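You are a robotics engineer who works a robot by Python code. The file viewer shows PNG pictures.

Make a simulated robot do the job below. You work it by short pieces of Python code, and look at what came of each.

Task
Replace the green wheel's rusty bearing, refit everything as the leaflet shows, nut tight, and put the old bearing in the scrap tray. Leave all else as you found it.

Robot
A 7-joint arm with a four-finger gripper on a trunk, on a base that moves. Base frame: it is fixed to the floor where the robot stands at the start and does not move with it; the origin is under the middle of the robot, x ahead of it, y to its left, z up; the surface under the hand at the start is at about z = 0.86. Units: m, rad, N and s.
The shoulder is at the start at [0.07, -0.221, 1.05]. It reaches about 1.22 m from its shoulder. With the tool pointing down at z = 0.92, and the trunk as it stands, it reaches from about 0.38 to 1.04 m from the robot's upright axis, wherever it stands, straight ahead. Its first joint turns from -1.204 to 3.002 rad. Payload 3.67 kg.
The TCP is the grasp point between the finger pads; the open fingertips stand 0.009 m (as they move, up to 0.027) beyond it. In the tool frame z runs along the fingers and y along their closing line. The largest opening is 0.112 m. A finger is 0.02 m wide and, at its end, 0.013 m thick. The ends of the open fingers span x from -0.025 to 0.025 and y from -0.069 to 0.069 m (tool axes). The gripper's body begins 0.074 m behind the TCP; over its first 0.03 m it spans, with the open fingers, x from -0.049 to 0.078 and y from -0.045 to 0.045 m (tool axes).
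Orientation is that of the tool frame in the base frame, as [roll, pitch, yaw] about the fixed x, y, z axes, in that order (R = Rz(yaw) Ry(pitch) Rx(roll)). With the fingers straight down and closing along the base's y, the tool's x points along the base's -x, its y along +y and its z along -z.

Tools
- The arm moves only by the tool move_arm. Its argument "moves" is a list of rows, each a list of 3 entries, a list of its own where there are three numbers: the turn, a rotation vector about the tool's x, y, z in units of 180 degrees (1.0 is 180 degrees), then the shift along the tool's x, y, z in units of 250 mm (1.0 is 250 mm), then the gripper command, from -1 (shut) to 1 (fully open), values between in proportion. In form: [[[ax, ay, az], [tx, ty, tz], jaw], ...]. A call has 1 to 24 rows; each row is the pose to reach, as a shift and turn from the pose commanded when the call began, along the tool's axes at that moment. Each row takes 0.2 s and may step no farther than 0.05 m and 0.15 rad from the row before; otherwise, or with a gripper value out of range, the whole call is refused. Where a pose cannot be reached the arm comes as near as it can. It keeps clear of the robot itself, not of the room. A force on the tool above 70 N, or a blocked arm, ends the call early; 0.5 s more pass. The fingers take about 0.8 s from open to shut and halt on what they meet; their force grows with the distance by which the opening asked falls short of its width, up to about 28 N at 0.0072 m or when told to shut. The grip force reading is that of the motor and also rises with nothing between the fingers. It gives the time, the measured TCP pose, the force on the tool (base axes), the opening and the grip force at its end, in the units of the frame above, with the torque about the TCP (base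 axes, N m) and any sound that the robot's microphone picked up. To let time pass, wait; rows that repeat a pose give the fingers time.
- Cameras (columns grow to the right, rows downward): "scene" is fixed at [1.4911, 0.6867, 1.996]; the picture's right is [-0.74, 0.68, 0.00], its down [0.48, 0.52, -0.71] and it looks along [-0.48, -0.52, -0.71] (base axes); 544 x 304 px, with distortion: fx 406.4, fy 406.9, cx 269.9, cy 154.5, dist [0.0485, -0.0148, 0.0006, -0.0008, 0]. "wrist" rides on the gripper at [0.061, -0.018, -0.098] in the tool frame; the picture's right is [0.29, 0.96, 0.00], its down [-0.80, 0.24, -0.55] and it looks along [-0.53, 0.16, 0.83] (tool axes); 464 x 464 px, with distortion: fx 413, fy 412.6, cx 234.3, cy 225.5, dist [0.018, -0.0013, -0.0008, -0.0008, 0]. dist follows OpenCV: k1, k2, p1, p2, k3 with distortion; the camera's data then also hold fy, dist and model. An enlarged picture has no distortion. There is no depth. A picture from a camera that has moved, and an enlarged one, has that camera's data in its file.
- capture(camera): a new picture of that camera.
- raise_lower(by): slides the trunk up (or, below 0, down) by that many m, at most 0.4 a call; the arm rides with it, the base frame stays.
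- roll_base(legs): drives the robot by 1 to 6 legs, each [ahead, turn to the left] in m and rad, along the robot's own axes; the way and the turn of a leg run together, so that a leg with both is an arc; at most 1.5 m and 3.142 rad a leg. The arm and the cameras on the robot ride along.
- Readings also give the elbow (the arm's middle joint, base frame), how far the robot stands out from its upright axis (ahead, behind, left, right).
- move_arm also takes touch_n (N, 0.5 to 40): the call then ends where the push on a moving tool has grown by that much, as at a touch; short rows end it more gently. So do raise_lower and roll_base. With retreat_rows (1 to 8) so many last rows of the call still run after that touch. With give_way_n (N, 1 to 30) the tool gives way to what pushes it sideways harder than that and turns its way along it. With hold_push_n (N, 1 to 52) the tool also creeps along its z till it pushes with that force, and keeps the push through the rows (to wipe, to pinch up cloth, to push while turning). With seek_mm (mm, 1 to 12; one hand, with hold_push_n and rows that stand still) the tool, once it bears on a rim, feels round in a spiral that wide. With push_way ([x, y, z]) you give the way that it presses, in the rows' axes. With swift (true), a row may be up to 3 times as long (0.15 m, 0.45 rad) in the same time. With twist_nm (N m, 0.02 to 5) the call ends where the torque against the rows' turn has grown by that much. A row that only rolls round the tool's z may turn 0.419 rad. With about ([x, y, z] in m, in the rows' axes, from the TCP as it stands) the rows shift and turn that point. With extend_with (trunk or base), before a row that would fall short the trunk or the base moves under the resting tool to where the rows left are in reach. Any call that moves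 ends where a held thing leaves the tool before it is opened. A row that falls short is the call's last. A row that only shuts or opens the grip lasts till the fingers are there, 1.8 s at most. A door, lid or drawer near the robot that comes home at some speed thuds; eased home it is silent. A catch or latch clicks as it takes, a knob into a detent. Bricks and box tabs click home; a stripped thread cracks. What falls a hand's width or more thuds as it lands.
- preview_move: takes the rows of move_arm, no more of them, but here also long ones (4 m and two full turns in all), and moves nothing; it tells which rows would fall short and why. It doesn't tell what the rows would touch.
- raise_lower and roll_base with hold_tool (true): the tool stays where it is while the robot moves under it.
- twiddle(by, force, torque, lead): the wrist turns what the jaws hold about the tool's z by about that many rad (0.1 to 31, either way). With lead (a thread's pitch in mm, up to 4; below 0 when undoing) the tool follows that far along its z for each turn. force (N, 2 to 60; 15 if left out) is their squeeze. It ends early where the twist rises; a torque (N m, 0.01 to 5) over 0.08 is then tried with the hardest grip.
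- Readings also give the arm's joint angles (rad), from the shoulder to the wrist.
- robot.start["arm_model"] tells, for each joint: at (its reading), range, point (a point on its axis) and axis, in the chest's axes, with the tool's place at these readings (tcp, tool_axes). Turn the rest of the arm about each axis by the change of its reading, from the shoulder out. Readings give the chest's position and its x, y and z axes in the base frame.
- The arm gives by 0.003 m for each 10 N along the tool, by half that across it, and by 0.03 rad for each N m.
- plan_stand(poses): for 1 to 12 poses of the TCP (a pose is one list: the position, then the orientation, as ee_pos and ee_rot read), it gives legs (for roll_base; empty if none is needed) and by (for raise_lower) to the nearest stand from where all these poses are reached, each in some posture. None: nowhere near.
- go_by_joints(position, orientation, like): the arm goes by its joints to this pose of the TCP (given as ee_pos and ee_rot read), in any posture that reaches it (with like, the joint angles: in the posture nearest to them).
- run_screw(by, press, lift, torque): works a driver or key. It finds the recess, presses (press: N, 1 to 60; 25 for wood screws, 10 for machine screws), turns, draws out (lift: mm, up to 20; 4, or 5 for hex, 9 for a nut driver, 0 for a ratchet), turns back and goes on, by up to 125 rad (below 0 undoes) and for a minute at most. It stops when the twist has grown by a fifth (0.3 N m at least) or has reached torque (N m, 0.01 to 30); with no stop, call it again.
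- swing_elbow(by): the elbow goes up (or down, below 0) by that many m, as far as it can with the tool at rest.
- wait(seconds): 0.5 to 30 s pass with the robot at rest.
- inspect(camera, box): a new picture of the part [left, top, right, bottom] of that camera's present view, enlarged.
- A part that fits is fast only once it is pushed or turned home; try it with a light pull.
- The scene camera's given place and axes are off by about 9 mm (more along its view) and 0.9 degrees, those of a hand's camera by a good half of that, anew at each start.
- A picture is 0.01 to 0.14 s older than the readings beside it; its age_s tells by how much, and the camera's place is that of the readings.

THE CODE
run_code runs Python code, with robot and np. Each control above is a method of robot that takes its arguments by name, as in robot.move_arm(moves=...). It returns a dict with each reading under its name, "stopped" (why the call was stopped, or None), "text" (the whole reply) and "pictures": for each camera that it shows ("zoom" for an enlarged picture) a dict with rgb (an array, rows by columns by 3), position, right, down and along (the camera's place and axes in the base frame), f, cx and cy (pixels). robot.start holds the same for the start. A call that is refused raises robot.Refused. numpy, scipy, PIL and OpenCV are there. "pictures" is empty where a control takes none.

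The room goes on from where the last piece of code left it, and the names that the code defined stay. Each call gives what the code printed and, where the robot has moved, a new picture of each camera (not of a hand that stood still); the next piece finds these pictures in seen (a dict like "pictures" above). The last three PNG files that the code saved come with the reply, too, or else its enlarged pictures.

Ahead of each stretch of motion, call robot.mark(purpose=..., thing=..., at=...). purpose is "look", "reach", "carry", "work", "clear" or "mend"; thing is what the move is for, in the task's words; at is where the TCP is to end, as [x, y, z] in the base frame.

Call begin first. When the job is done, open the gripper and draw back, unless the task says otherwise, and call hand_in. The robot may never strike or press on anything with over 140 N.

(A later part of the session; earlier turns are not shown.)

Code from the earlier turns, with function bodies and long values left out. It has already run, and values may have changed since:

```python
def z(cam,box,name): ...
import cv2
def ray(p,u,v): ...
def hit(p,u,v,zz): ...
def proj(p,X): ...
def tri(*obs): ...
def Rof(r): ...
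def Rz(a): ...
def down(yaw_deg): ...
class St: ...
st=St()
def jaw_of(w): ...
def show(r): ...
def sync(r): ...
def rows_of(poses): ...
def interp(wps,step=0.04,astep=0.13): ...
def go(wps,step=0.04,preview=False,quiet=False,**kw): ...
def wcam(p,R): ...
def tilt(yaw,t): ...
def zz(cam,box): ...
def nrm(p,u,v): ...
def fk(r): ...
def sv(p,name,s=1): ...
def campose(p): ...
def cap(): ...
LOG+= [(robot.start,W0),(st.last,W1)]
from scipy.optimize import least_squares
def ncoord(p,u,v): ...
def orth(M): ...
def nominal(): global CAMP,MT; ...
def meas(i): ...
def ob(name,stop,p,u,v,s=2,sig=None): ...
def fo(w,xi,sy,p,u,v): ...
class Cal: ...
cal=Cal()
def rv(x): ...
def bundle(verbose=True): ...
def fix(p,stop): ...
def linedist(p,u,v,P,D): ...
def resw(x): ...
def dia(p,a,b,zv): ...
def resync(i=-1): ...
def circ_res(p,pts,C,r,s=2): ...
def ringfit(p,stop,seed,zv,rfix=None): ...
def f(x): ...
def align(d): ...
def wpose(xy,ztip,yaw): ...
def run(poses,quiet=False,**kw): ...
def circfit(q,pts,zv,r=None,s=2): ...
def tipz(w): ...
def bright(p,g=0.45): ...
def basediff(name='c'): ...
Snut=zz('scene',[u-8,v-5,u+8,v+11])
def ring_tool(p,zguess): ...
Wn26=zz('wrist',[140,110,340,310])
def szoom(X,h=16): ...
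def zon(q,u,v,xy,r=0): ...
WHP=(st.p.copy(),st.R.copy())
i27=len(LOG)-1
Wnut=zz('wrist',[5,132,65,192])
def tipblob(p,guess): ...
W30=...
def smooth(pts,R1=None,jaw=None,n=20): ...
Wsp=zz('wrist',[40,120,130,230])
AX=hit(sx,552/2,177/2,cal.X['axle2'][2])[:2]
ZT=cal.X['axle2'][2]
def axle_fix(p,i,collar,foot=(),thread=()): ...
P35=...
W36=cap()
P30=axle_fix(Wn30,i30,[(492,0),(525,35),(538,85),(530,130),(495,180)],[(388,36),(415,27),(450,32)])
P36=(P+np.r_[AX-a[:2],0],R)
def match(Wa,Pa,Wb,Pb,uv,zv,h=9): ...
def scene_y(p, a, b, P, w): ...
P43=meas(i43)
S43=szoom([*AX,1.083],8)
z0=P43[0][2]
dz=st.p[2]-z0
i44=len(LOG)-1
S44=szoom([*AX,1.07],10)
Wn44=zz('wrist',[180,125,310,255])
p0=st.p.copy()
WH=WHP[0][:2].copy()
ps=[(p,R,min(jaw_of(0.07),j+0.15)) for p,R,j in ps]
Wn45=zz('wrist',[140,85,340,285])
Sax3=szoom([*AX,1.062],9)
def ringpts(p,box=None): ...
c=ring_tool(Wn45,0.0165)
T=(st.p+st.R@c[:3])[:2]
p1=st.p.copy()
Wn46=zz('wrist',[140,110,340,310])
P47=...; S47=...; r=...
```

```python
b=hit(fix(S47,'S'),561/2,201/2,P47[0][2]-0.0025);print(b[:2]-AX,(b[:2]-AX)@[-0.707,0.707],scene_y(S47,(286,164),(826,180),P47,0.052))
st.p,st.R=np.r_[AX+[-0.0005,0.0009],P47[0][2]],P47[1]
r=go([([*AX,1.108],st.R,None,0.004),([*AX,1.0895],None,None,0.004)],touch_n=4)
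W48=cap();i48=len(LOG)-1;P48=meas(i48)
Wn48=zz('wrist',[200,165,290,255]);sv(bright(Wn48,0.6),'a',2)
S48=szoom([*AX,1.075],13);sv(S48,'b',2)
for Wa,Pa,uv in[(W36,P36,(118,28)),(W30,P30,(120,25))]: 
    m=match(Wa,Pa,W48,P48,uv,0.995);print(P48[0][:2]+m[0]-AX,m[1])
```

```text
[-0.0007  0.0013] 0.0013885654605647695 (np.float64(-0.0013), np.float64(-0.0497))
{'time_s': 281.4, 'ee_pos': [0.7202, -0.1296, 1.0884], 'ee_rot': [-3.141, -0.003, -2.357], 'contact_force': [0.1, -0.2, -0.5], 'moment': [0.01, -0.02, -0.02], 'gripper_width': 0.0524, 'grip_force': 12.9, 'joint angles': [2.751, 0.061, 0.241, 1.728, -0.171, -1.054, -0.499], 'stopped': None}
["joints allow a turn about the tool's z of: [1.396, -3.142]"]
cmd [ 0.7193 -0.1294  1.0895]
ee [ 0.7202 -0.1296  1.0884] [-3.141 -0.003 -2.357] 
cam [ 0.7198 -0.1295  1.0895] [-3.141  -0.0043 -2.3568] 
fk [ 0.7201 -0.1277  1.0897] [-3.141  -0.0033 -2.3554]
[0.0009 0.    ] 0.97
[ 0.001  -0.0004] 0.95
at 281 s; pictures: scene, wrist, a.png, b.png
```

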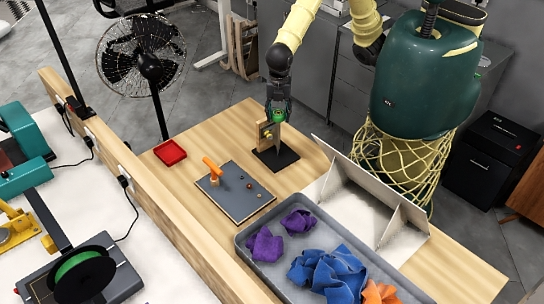

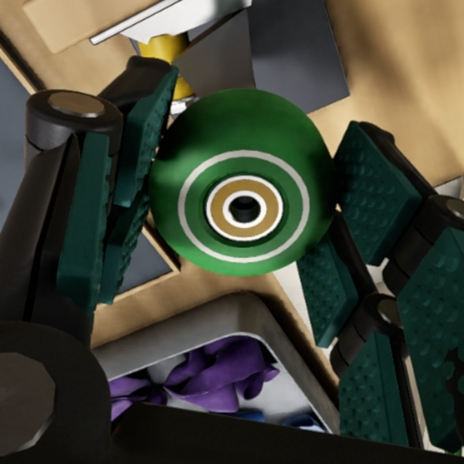

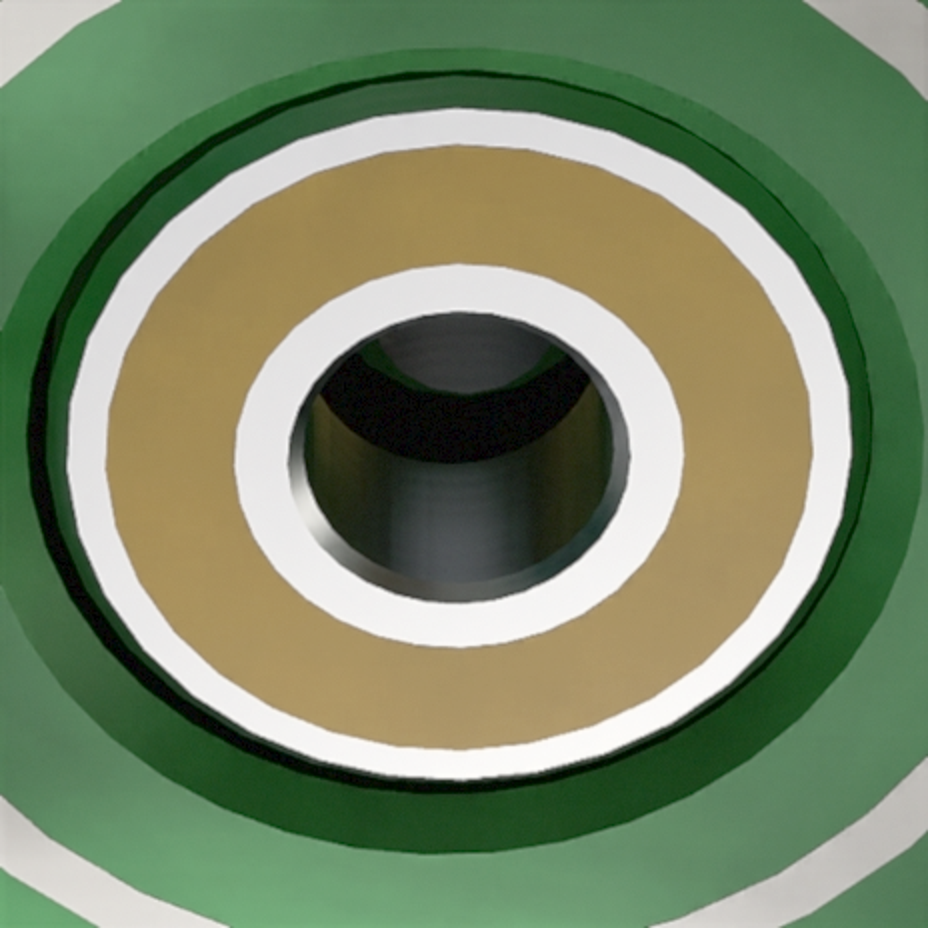

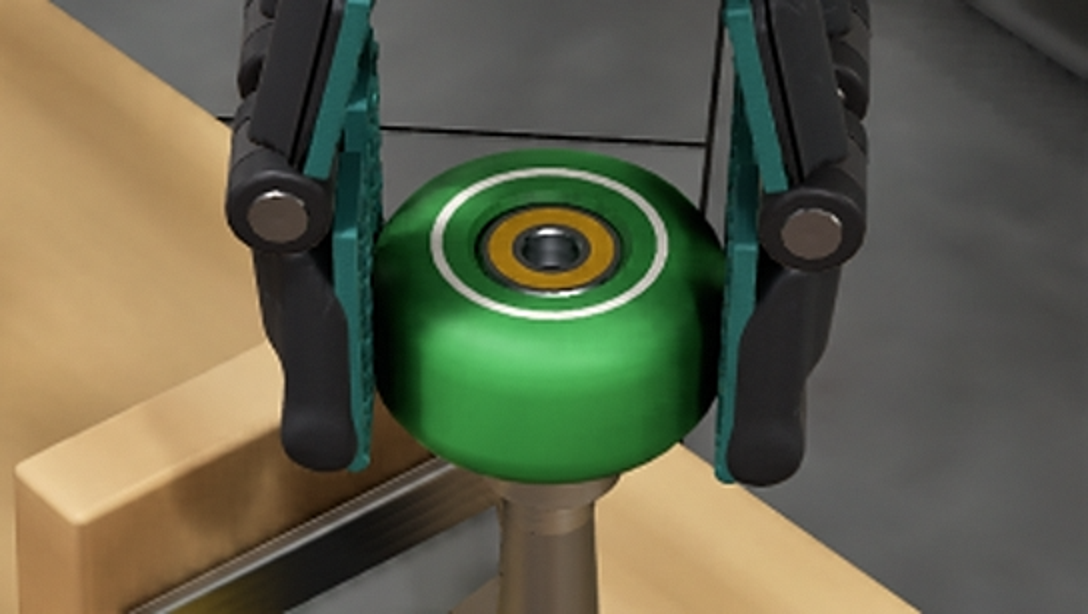

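```python
wT=fix(Wn48,'T');zt=P48[0][2]-ZT
s=least_squares(lambda x:np.array(circ_res(wT,[(378,338),(395,366),(425,386),(465,393),(505,384),(535,364),(553,343)],np.r_[x,zt],0.00262))*1000,[0,0],x_scale=0.001)
b=circfit(wT,[(106,455),(459,144),(812,440),(459,750)],0.0025);print(s.x,s.fun.round(2),b)
d=np.clip(s.x-b[:2],-0.001,0.001)*0.7;print(d)
p1=st.p+st.R@np.r_[d,0];dz=st.p[2]-P48[0][2]
r=go([(p1-[0,0,0.0005],None,None),([p1[0],p1[1],1.069+dz],None,None,0.0014)],touch_n=4)
W49=cap();i49=len(LOG)-1;P49=meas(i49)
Wn49=zz('wrist',[140,110,340,310]);print(ring_tool(Wn49,0.002));sv(Wn49,'a',2)
S49=zz('scene',[268,108,288,124]);sv(S49,'b',2)
```

```text
[0.0005 0.0003] [-0.03  0.01  0.03  0.01 -0.02 -0.03  0.03] [-0.0004  0.0002  0.0095]
[0.0006 0.0001]
{'time_s': 285.3, 'ee_pos': [0.719, -0.1305, 1.0718], 'ee_rot': [-3.141, -0.003, -2.357], 'contact_force': [-0.6, 0.3, 0.6], 'moment': [0.05, 0.03, -0.02], 'gripper_width': 0.0524, 'grip_force': 12.3, 'joint angles': [2.737, 0.061, 0.237, 1.745, -0.175, -1.023, -0.497], 'stopped': "stopped in row 16: the force on the tool changed by as much as was asked; the commanded pose now lies on the row's line, as far along as the tool got"}
["joints allow a turn about the tool's z of: [1.396, -3.142]", "stopped in row 16: the force on the tool changed by as much as was asked; the commanded pose now lies on the row's line, as far along as the tool got"]
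cmd [ 0.719  -0.1305  1.0718]
ee [ 0.719  -0.1305  1.0718] [-3.141 -0.003 -2.357] 
cam [ 0.7197 -0.1311  1.0733] [ 3.1399 -0.0021 -2.3564] 
fk [ 0.7201 -0.1291  1.0731] [-3.1413 -0.0029 -2.3565]
[-0.0003 -0.      0.0013 -0.0001 -0.    ]
at 285 s; pictures: scene, wrist, a.png, b.png
```

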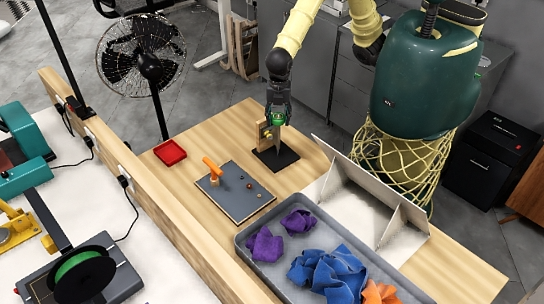

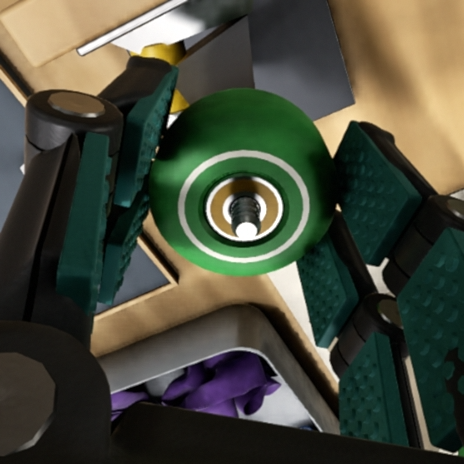

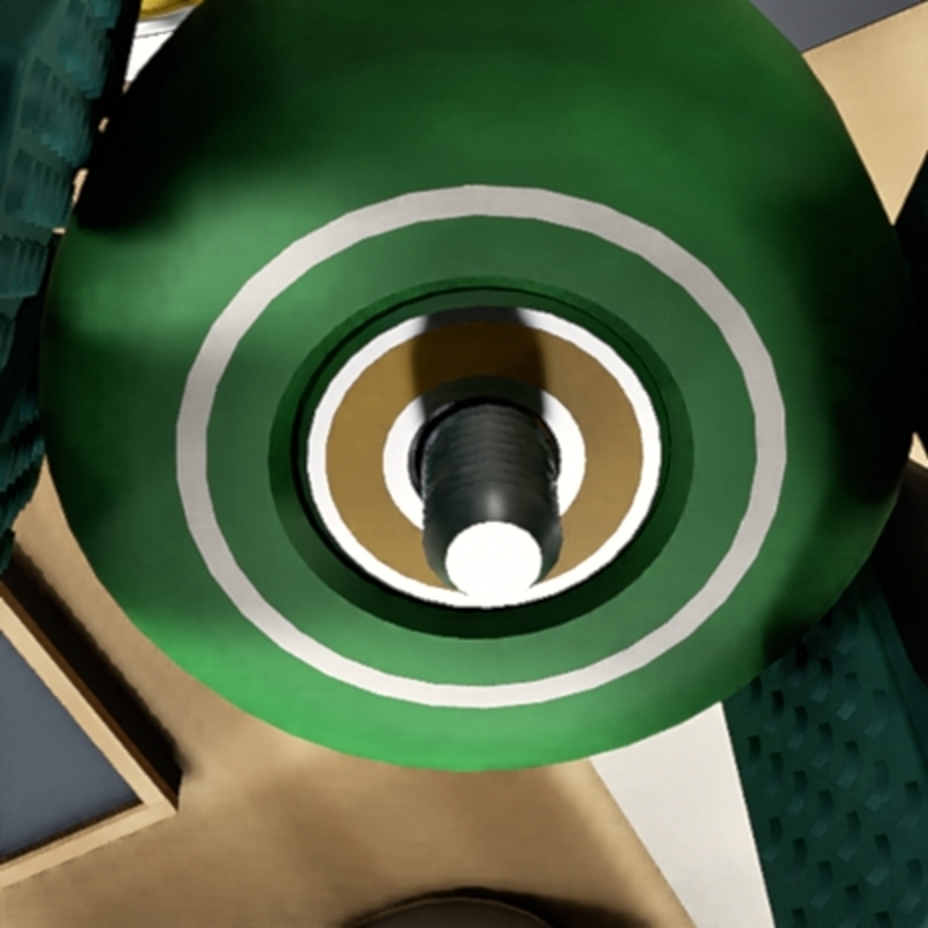

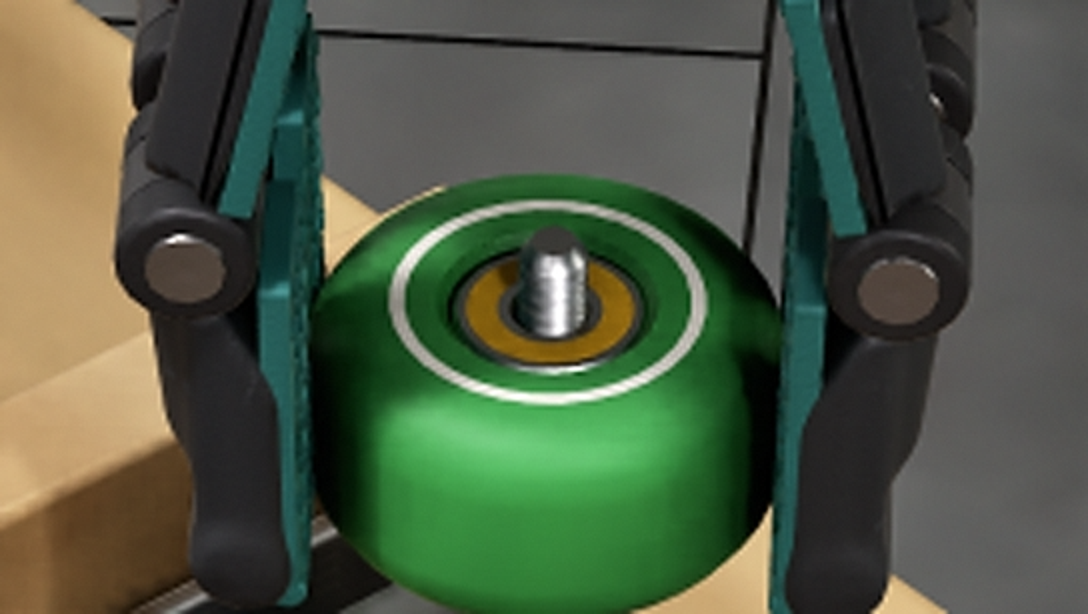

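```python
w=fix(Wnut,i27)
NT,e=tri((w,466/2,478/2),(fix(Snut,'S'),572/2,262/2));print(NT,e)
cs=[hit(w,u/2,v/2,NT[2]) for u,v in[(397,345),(551,386),(620,519),(536,609),(384,569),(313,437)]];cm=np.mean(cs,0)
print([(round(np.linalg.norm(c-cm),5),round(np.degrees(np.arctan2(*(c-cm)[[1,0]]))%60,1)) for c in cs])
q=fix(Wsp,P35);a,b=hit(q,216,5,0.8745),hit(q,380,215,0.8745);print('rim inner',a,b)
q=fix(Snut,'S');print(hit(q,575/2,5/2,0.8745),hit(q,1085/2,448/2,0.8745))
n=np.array([(b-a)[1],-(b-a)[0]]);n/=np.linalg.norm(n);print('dist',(NT-a)[:2]@n,n)
for yaw in(-15,0,15,75,80,90,105):
    R=down(yaw)
    print(yaw,[round(max(abs(((R@[sx*0.025,sy*(wd/2+0.011),0])[:2])@n) for sx in(1,-1) for sy in(1,-1)),4) for wd in(0.02,0.016,0.009)])
```

```text
[ 0.8972 -0.1328  0.8787] [np.float64(0.00016003701094486882), np.float64(0.00016003701094480143)]
[(np.float64(0.0075), np.float64(13.0)), (np.float64(0.00756), np.float64(13.5)), (np.float64(0.00753), np.float64(13.4)), (np.float64(0.00754), np.float64(13.1)), (np.float64(0.00757), np.float64(13.3)), (np.float64(0.00753), np.float64(13.2))]
rim inner [ 0.8684 -0.1369  0.8745] [ 0.8678 -0.0825  0.8745]
[ 0.869  -0.1673  0.8745] [ 0.8697 -0.0742  0.8745]
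dist 0.028867025821730494 [0.9999 0.01  ]
-15 [np.float64(0.0297), np.float64(0.0292), np.float64(0.0282)]
0 [np.float64(0.0252), np.float64(0.0252), np.float64(0.0252)]
15 [np.float64(0.0294), np.float64(0.0289), np.float64(0.0281)]
75 [np.float64(0.0269), np.float64(0.025), np.float64(0.0216)]
80 [np.float64(0.0252), np.float64(0.0233), np.float64(0.0198)]
90 [np.float64(0.0212), np.float64(0.0192), np.float64(0.0158)]
105 [np.float64(0.0266), np.float64(0.0246), np.float64(0.0212)]
at 285 s; pictures: none, as the robot has not moved
```

```python
resync();p0=st.p.copy()
robot.mark(purpose='clear',thing='green wheel',at=(p0+[0,0,0.044]).tolist())
r=go([(p0,None,jaw_of(0.066)),(p0+[0,0,0.044],None,None,0.022)],quiet=True)
NP=np.array([0.8966,-0.1336])
robot.mark(purpose='reach',thing='nut',at=[NP[0],NP[1],0.8975])
r=run(smooth([[0.77,-0.131,1.122],[0.855,-0.133,1.075],[0.891,-0.1335,0.99],[*NP,0.912]],down(77),jaw_of(0.018),n=13))
W50=cap();i50=len(LOG)-1
Wn50=zz('wrist',[180,90,310,220]); sv(bright(Wn50,0.6),'a',2)
S50=szoom([*NP,0.885],12);sv(bright(S50,0.7),'b',2)
Sa2=zz('scene',[268,108,288,124]);sv(Sa2,'c',2)
```

```text
pose [ 0.7196 -0.1302  1.0728] [ 3.1413 -0.0027 -2.3566]
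{'time_s': 289.8, 'ee_pos': [0.8978, -0.1346, 0.9107], 'ee_rot': [-3.141, -0.007, -1.798], 'contact_force': [-0.2, -1.0, 0.1], 'moment': [0.04, -0.01, -0.01], 'gripper_width': 0.018, 'grip_force': 0.1, 'joint angles': [2.269, 0.098, 0.319, 1.321, -0.367, -1.018, -1.004], 'stopped': None}
["joints allow a turn about the tool's z of: [2.793, -2.269]"]
cmd [ 0.8966 -0.1336  0.912 ]
ee [ 0.8978 -0.1346  0.9107] [-3.141 -0.007 -1.798] 
cam [ 0.8983 -0.1344  0.9117] [-3.1409 -0.0044 -1.8007] 
fk [ 0.8973 -0.1343  0.9122] [-3.1415 -0.0058 -1.8007]
at 290 s; pictures: scene, wrist, a.png, b.png, c.png
```

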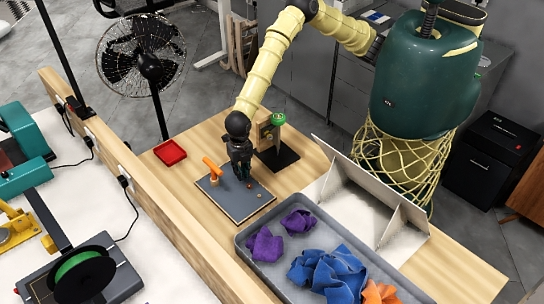

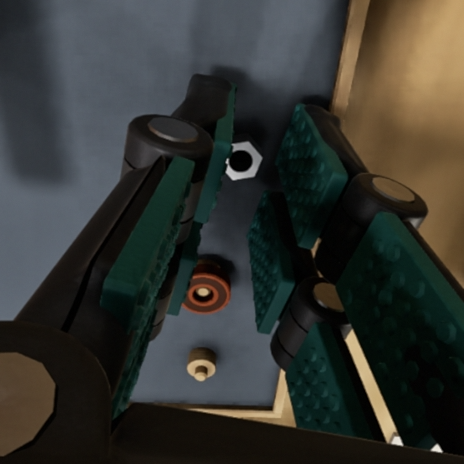

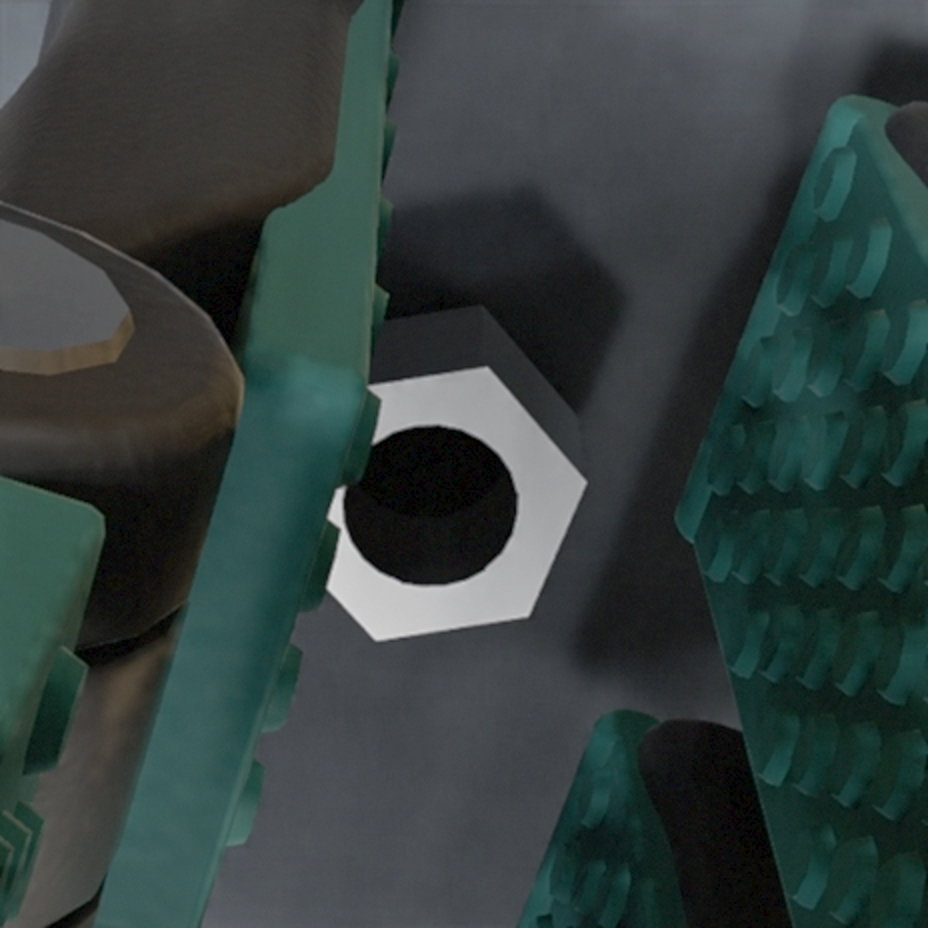

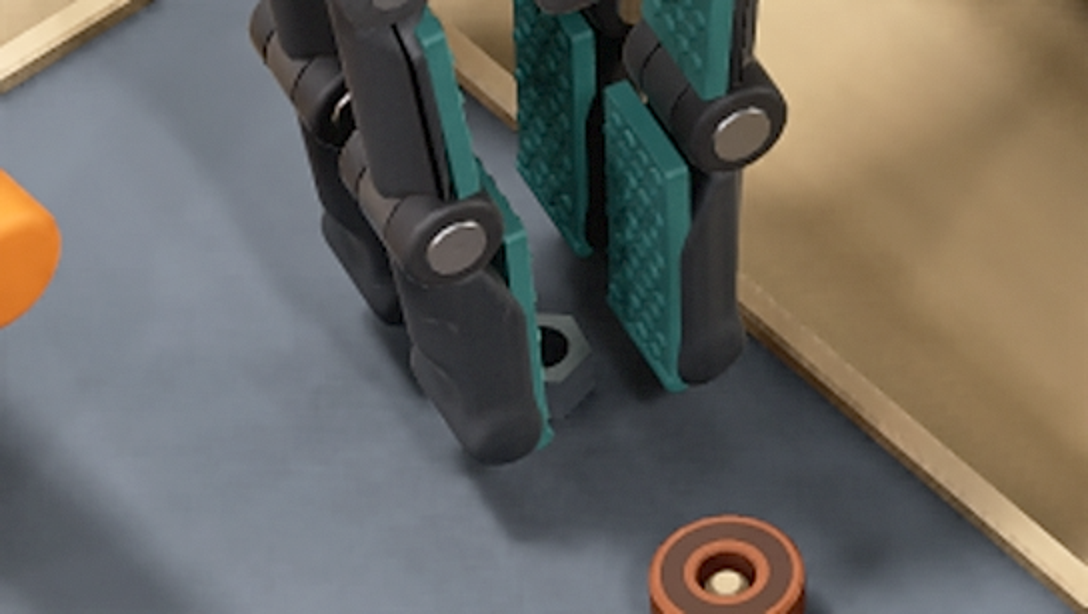

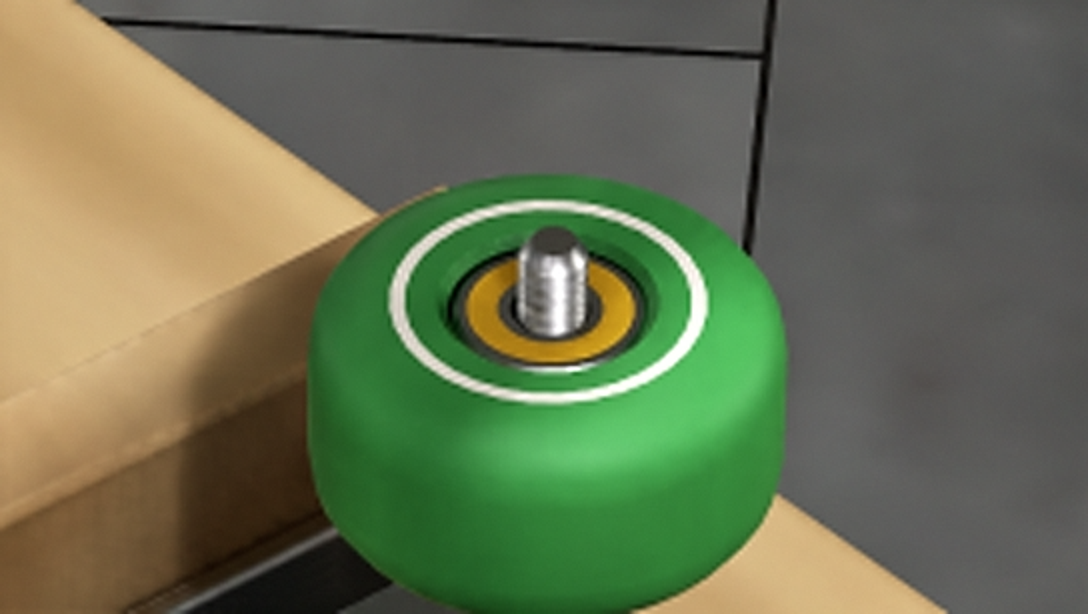

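```python
ob('nut',i50,Wn50,431,506.5);ob('nut','S',Snut,572,262);ob('nut',i27,Wnut,466,478);bundle(False);resync();NT=cal.X['nut'].copy();print(NT)
Wold=zz('wrist',[160,245,250,335])
w=fix(Wn50,i50)
cs=[hit(w,u/2,v/2,NT[2]) for u,v in[(487,366),(587,481),(528,617),(376,642)]]
print([np.linalg.norm(c-NT).round(5) for c in cs],[(hit(w,483/2,305/2,NT[2]-h)-cs[0])[:2] for h in(0.008,0.009,0.010)])
r=go([([NT[0],NT[1],NT[2]+0.0203],down(76),None,0.004)],touch_n=4,quiet=True);print(r['stopped'])
W51=cap();i51=len(LOG)-1;P51=meas(i51)
Wn51=zz('wrist',[180,110,310,240]); sv(bright(Wn51,0.6),'a',2)
```

```text
pose [ 0.8973 -0.1338  0.9118] [-3.1412 -0.0057 -1.7998]
[ 0.8977 -0.1333  0.8774]
[np.float64(0.00751), np.float64(0.00749), np.float64(0.00755), np.float64(0.00766)] [array([-0.0001,  0.0001]), array([-0.0001,  0.0005]), array([-0.0002,  0.0008])]
None
ee [ 0.8962 -0.1326  0.8958] [-3.139  0.    -1.808] 
cam [ 0.8976 -0.1319  0.8966] [-3.1381  0.0002 -1.8072] 
fk [ 0.8974 -0.1305  0.8969] [-3.1394 -0.0009 -1.8056]
at 291 s; pictures: scene, wrist, a.png
```

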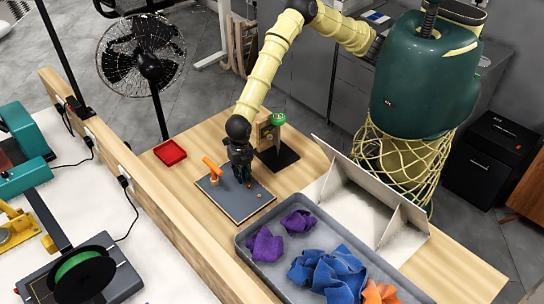

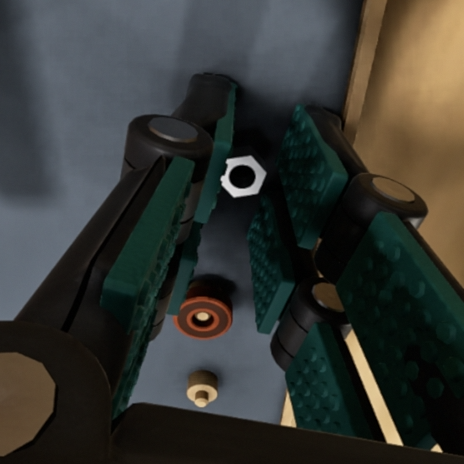

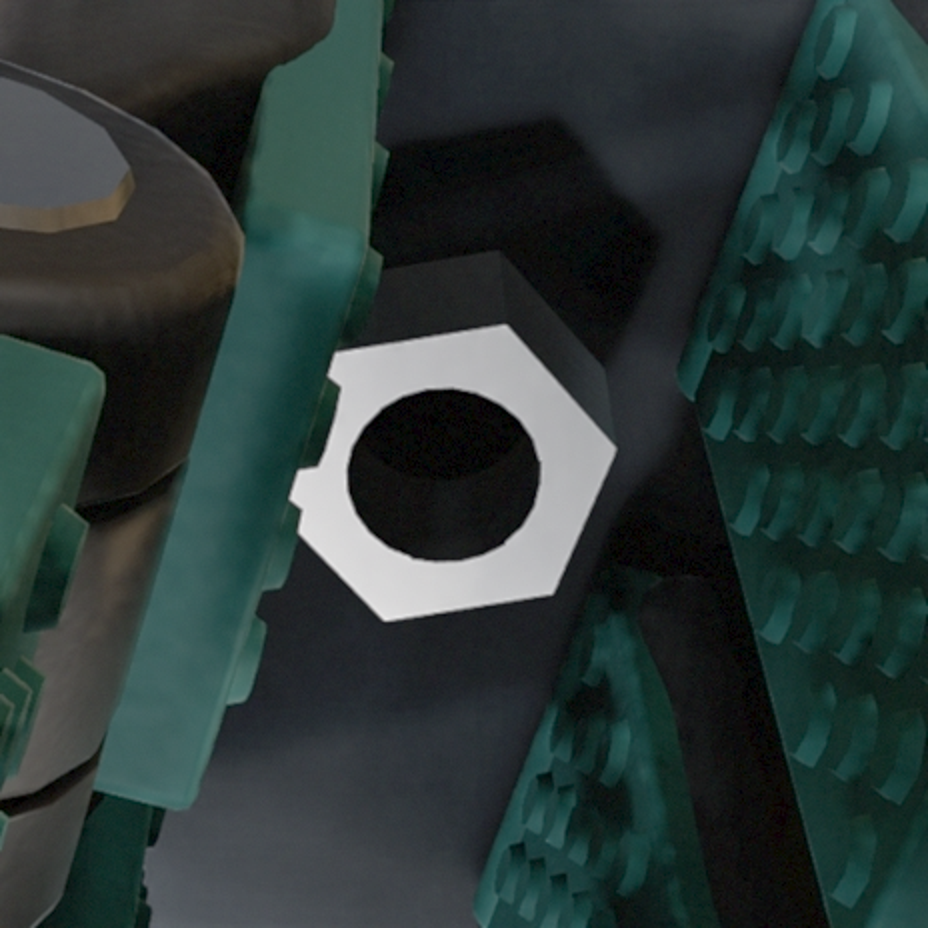

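```python
a=hit(fix(Wn51,'T'),444/2,476.5/2,P51[0][2]-NT[2]);print(a)
p1=st.p+st.R@np.r_[np.clip(a[:2],-0.001,0.001)*0.5,-0.0005]
R1=Rz(np.radians(-2.5))@st.R
r=go([(p1,R1,jaw_of(0.014)),(p1,None,jaw_of(0.0105)),(p1,None,jaw_of(0.007)),(p1,None,jaw_of(0.003)),(p1,None,None)])
W52=cap();i52=len(LOG)-1;P52=meas(i52);NZ=P52[0][2]-NT[2];print(NZ)
Wn52=zz('wrist',[180,110,310,240]); sv(bright(Wn52,0.5),'a',2)
if 0.005<r['gripper_width']<0.012:
    resync()
    robot.mark(purpose='carry',thing='nut',at=[AX[0],AX[1],1.105])
    r=run(smooth([[0.8965,-0.132,0.94],[0.888,-0.132,1.02],[0.84,-0.131,1.105],[0.76,-0.130,1.14],[0.724,-0.1295,1.132],[*AX,1.1125]],down(45),n=18))
    W53=cap();i53=len(LOG)-1;P53=meas(i53)
    for Wa,Pa,uv,zv in[(W36,P36,(118,28),0.995),(W30,P30,(120,25),0.995),(W36,P36,(166,58),0.97)]: 
        m=match(Wa,Pa,W53,P53,uv,zv);print(P53[0][:2]+m[0]-AX,m[1])
    print(P53[0][:2]-AX)
    Wn53=zz('wrist',[180,110,310,240]); sv(bright(Wn53,0.5),'b',2)
    S53=szoom([*AX,1.083],8);sv(bright(S53,0.7),'c',2)
```

```text
[ 0.0011 -0.0005  0.019 ]
{'time_s': 292.3, 'ee_pos': [0.8965, -0.1328, 0.8974], 'ee_rot': [-3.14, 0.0, -1.851], 'contact_force': [-0.5, 0.4, -0.1], 'moment': [0.02, -0.03, -0.02], 'gripper_width': 0.0072, 'grip_force': 21.8, 'joint angles': [2.257, 0.089, 0.309, 1.325, -0.353, -0.993, -0.96], 'stopped': None}
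['mean force: [0.03, -0.1, 0.09]', "joints allow a turn about the tool's z of: [2.793, -2.443]"]
cmd [ 0.8978 -0.1338  0.8982]
ee [ 0.8965 -0.1328  0.8974] [-3.14   0.    -1.851] 
cam [ 0.8977 -0.1328  0.899 ] [-3.1394 -0.     -1.8529] 
fk [ 0.8978 -0.1311  0.8989] [-3.1395  0.0001 -1.8503]
0.021009461183825517
pose [ 0.8973 -0.1322  0.8984] [-3.1396  0.     -1.8514]
{'time_s': 296.3, 'ee_pos': [0.7179, -0.1305, 1.1107], 'ee_rot': [-3.141, 0.001, -2.354], 'contact_force': [-0.2, -0.5, -0.1], 'moment': [0.0, -0.02, -0.01], 'gripper_width': 0.0072, 'grip_force': 20.7, 'joint angles': [2.773, 0.066, 0.241, 1.71, -0.164, -1.087, -0.508], 'stopped': None}
["joints allow a turn about the tool's z of: [1.396, -3.142]"]
cmd [ 0.7193 -0.1294  1.1125]
ee [ 0.7179 -0.1305  1.1107] [-3.141  0.001 -2.354] 
cam [ 0.7198 -0.1313  1.1115] [ 3.1406  0.0019 -2.3547] 
fk [ 0.7194 -0.1298  1.1121] [-3.1404  0.0045 -2.3543]
[-0.0013 -0.0015] 0.97
[-0.0014 -0.002 ] 0.98
[-0.0013 -0.0016] 0.99
[-0.0002 -0.0011]
at 296 s; pictures: scene, wrist, a.png, b.png, c.png
```

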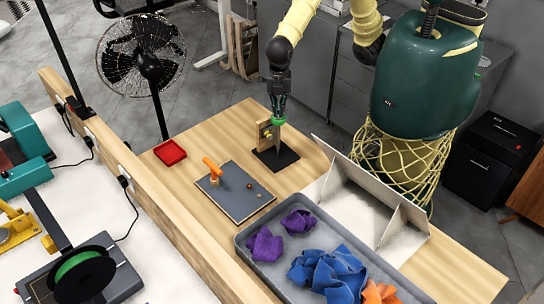

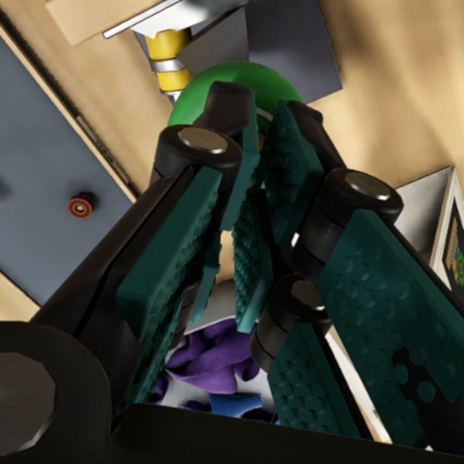

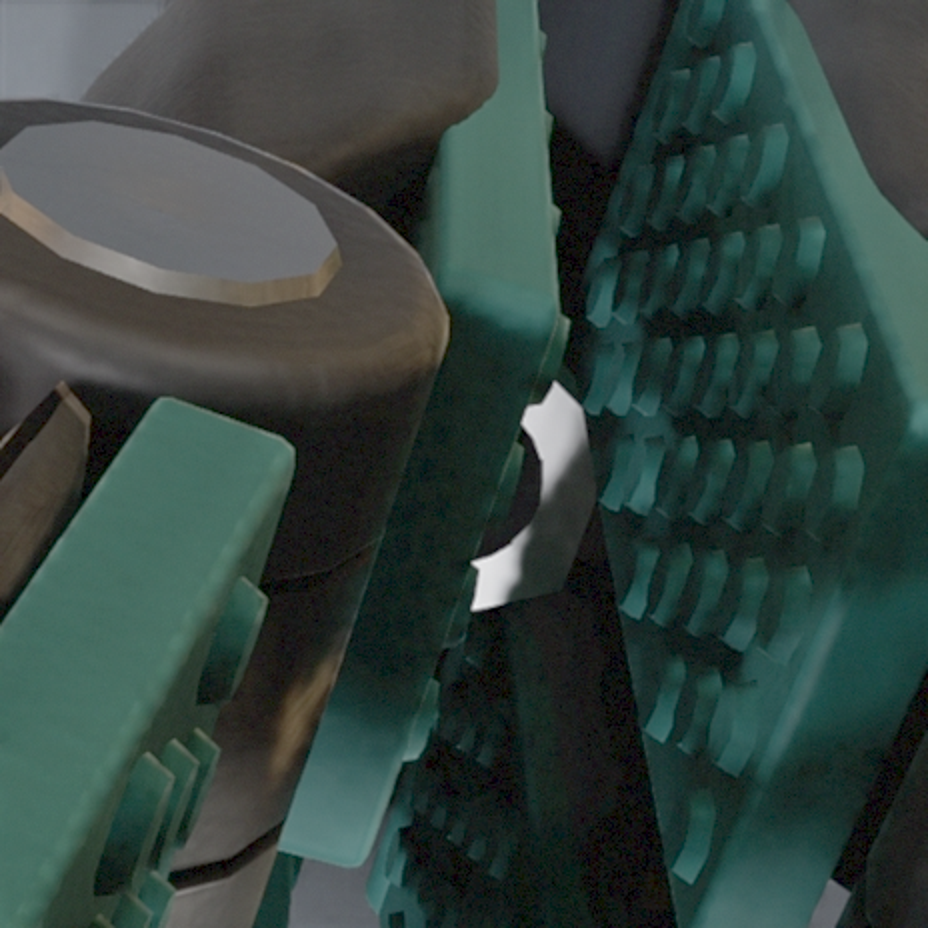

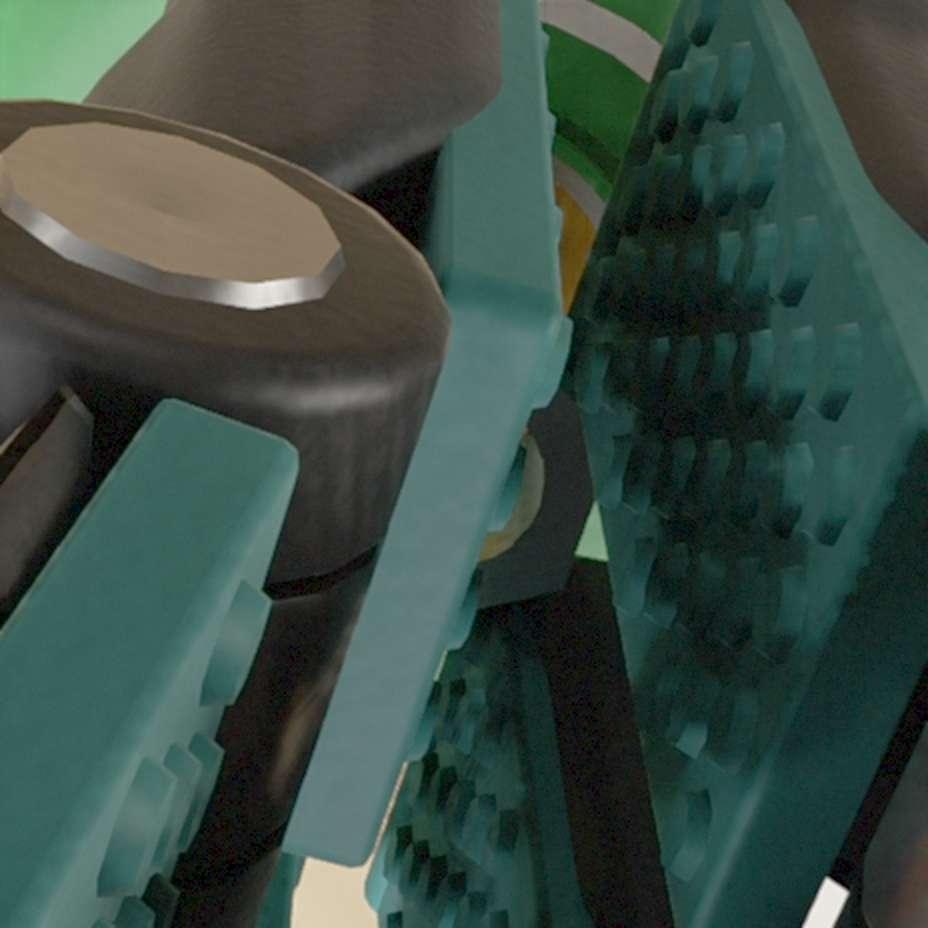

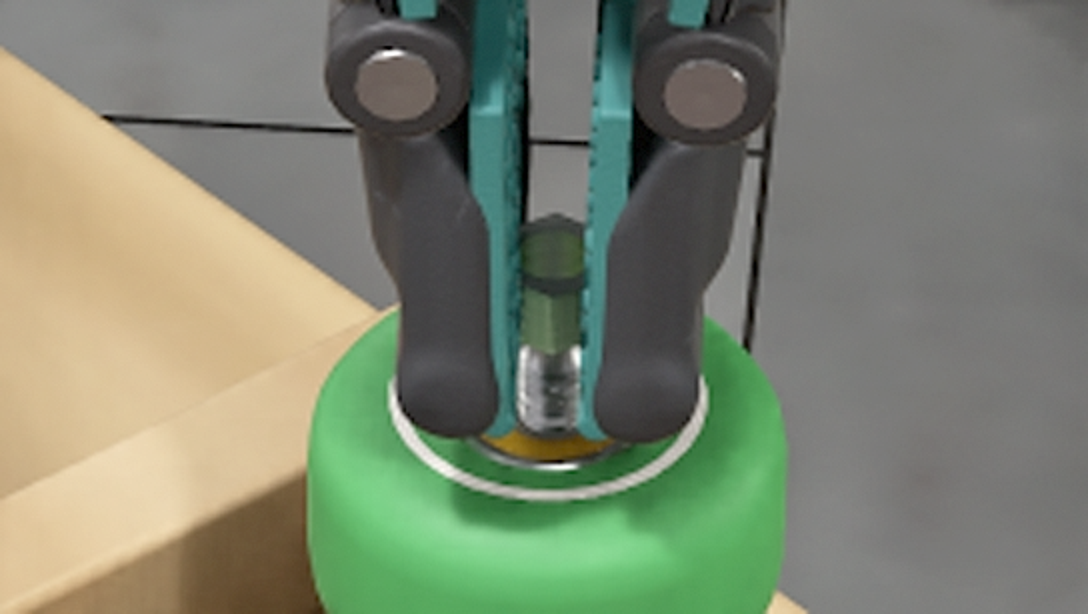

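```python
print(scene_y(S53,(396,84),(704,93),P53,0.007))
def where():
    W=cap();P=meas(len(LOG)-1);o=[]
    for Wa,Pa,uv,zv in[(W36,P36,(118,28),0.995),(W30,P30,(120,25),0.995),(W36,P36,(166,58),0.97)]: 
        m=match(Wa,Pa,W,P,uv,zv);print(P[0][:2]+m[0]-AX,m[1]);o.append(P[0][:2]+m[0]-AX)
    print('read',P[0][:2]-AX);return W,P,np.mean(o+[P[0][:2]-AX],0)
r=go([(st.p+[0.0008,0.0010,-0.0005],None,None)],quiet=True)
W54,P54,o=where();print(o)
S54=szoom([*AX,1.083],8);sv(bright(S54,0.7),'c',2)
```

```text
(np.float64(-0.00025), np.float64(-0.0495))
ee [ 0.718  -0.1291  1.1092] [-3.141  0.002 -2.352] 
cam [ 0.7192 -0.1292  1.1106] [ 3.1415  0.0032 -2.3527] 
fk [ 0.7193 -0.1279  1.112 ] [-3.141   0.0025 -2.3522]
[-0.0006 -0.0003] 0.98
[-0.0005 -0.0008] 0.99
[-0.0002 -0.0003] 0.99
read [-0.0004  0.0007]
[-0.0004 -0.0002]
at 297 s; pictures: scene, wrist, c.png
```

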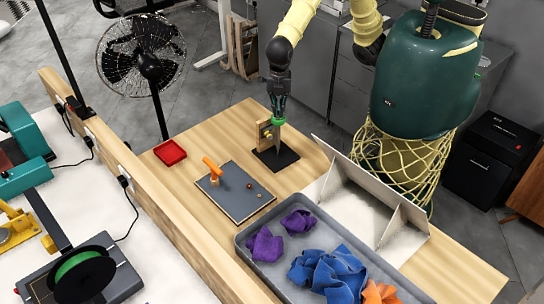

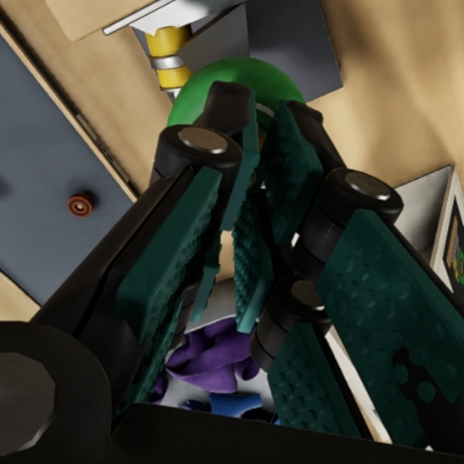

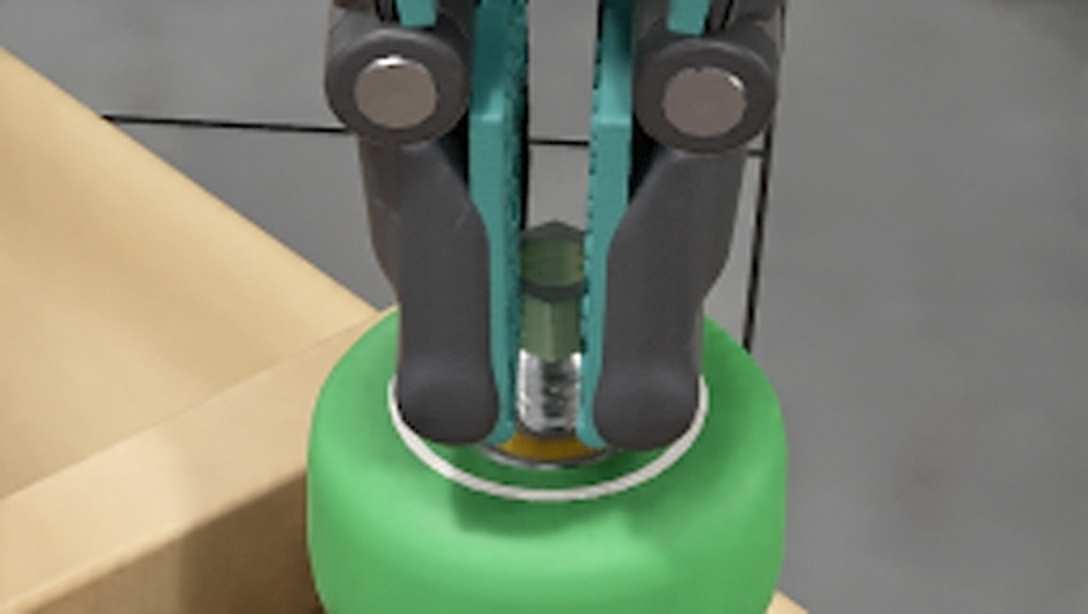

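```python
p1=st.p+[0.0004,0.0002,0];dz=st.p[2]-P54[0][2]
r=go([(p1-[0,0,0.0008],None,None),([p1[0],p1[1],1.101+dz],None,None,0.001)],touch_n=4)
W55,P55,o=where();print(o,'nut top',P55[0][2]-NZ)
S55=szoom([*AX,1.083],8);sv(bright(S55,0.7),'c',2)
Wn55=zz('wrist',[180,110,310,240]); sv(bright(Wn55,0.5),'b',2)
```

```text
{'time_s': 299.2, 'ee_pos': [0.7183, -0.129, 1.1023], 'ee_rot': [3.14, 0.002, -2.352], 'contact_force': [-0.3, 0.8, 0.8], 'moment': [0.08, 0.07, -0.02], 'gripper_width': 0.0072, 'grip_force': 21.1, 'joint angles': [2.763, 0.065, 0.241, 1.714, -0.164, -1.077, -0.508], 'stopped': "stopped in row 9: the force on the tool changed by as much as was asked; the commanded pose now lies on the row's line, as far along as the tool got"}
["joints allow a turn about the tool's z of: [1.396, -3.142]", "stopped in row 9: the force on the tool changed by as much as was asked; the commanded pose now lies on the row's line, as far along as the tool got"]
cmd [ 0.7183 -0.129   1.1023]
ee [ 0.7183 -0.129   1.1023] [ 3.14   0.002 -2.352] 
cam [ 0.7196 -0.1282  1.1044] [ 3.1409  0.0015 -2.3512] 
fk [ 0.7203 -0.1284  1.104 ] [ 3.1394  0.0021 -2.3533]
[0.     0.0002] 1.0
[ 0.0001 -0.0003] 0.98
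[-0.      0.0002] 1.0
read [0.0001 0.0009]
[0.0001 0.0002] nut top 1.0825445684459698
at 299 s; pictures: scene, wrist, c.png, b.png
```

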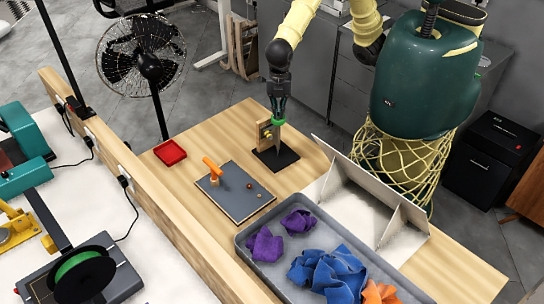

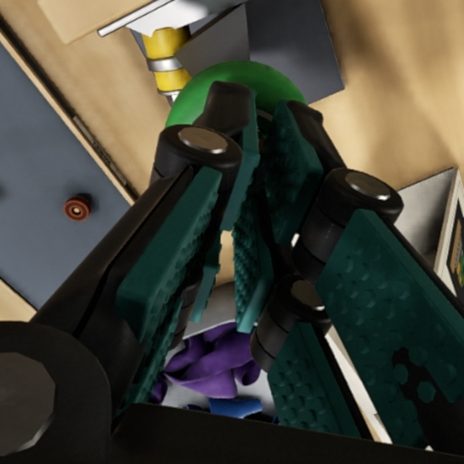

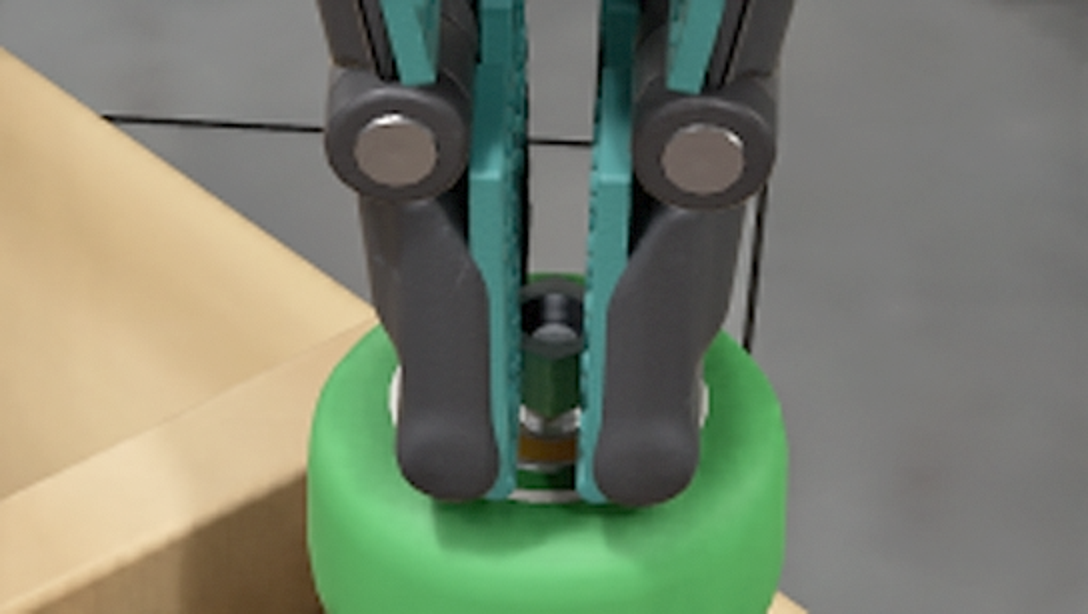

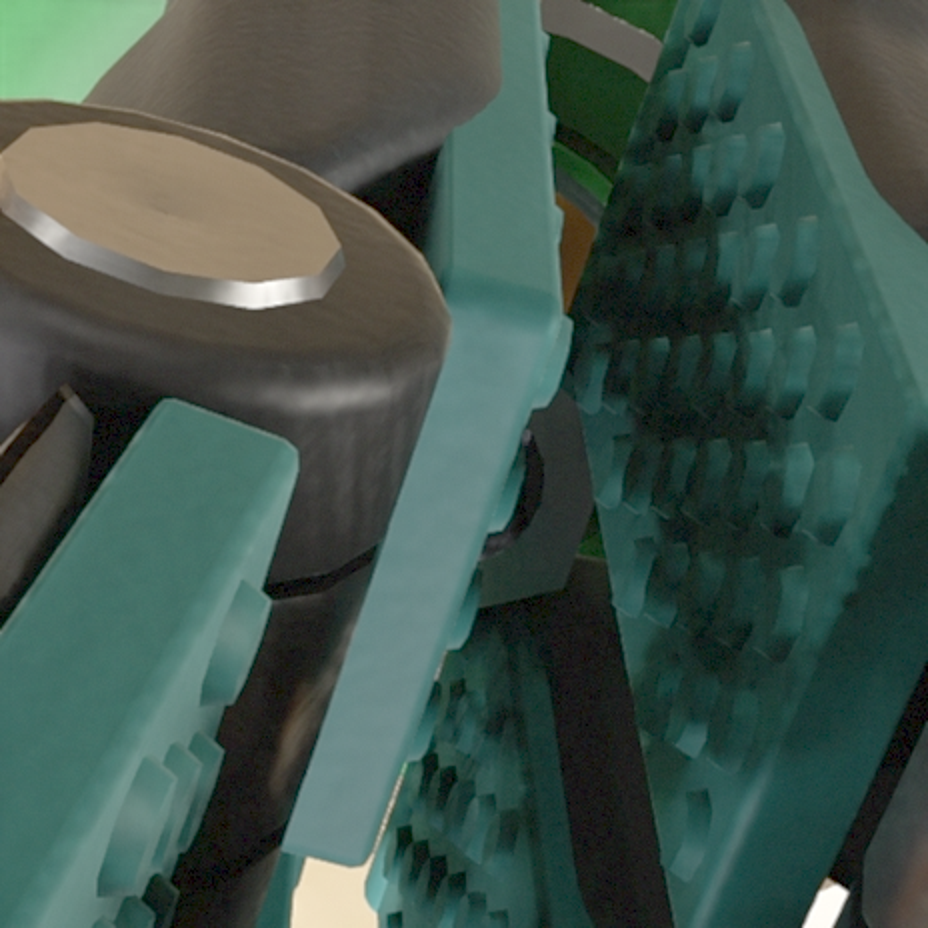

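```python
robot.mark(purpose='work',thing='nut',at=[AX[0],AX[1],1.0995])
r=robot.twiddle(by=12.6,force=12,lead=1.25); print(r['text']); sync(r)
W56=cap();i56=len(LOG)-1
Wn56=zz('wrist',[170,60,330,220]); sv(bright(Wn56,0.6),'a',2)
S56=zz('scene',[262,95,294,127]); sv(bright(S56,0.7),'b',2)
basediff();
```

```text
time_s: 330.8
ee_pos: [0.7197, -0.129, 1.1003]
ee_rot: [3.133, 0.009, -2.412]
contact_force: [1.8, -2.4, -0.4]
mean force: [0.12, -1.75, -0.68]
moment: [-0.06, -0.02, -0.01]
gripper_width: 0.0136
grip_force: 1.2
joint angles: [2.766, 0.047, 0.222, 1.717, -0.127, -1.068, -0.476]
elbow: [0.297, -0.2368, 1.5212]
trunk travel left (down, up): [-0.498, 0.342]
robot x, y, heading: [0.0004, -0.0001, 0.002]
stands out: [0.779, 0.28, 0.3, 0.306]
chest position: [0.0004, -0.0013, 1.0494]
chest axes: [[1.0, 0.0001, -0.0002], [-0.0001, 1.0, 0.0002], [0.0002, -0.0002, 1.0]]
fingers rolled: 12.601
strokes: 5
ee [ 0.7197 -0.129   1.1003] [ 3.133  0.009 -2.412] 
cam [ 0.7199 -0.1275  1.1024] [ 3.1331  0.0074 -2.413 ] 
fk [ 0.7192 -0.1288  1.0999] [ 3.1317  0.0076 -2.4136]
at 331 s; pictures: scene, wrist, a.png, b.png, c.png
```

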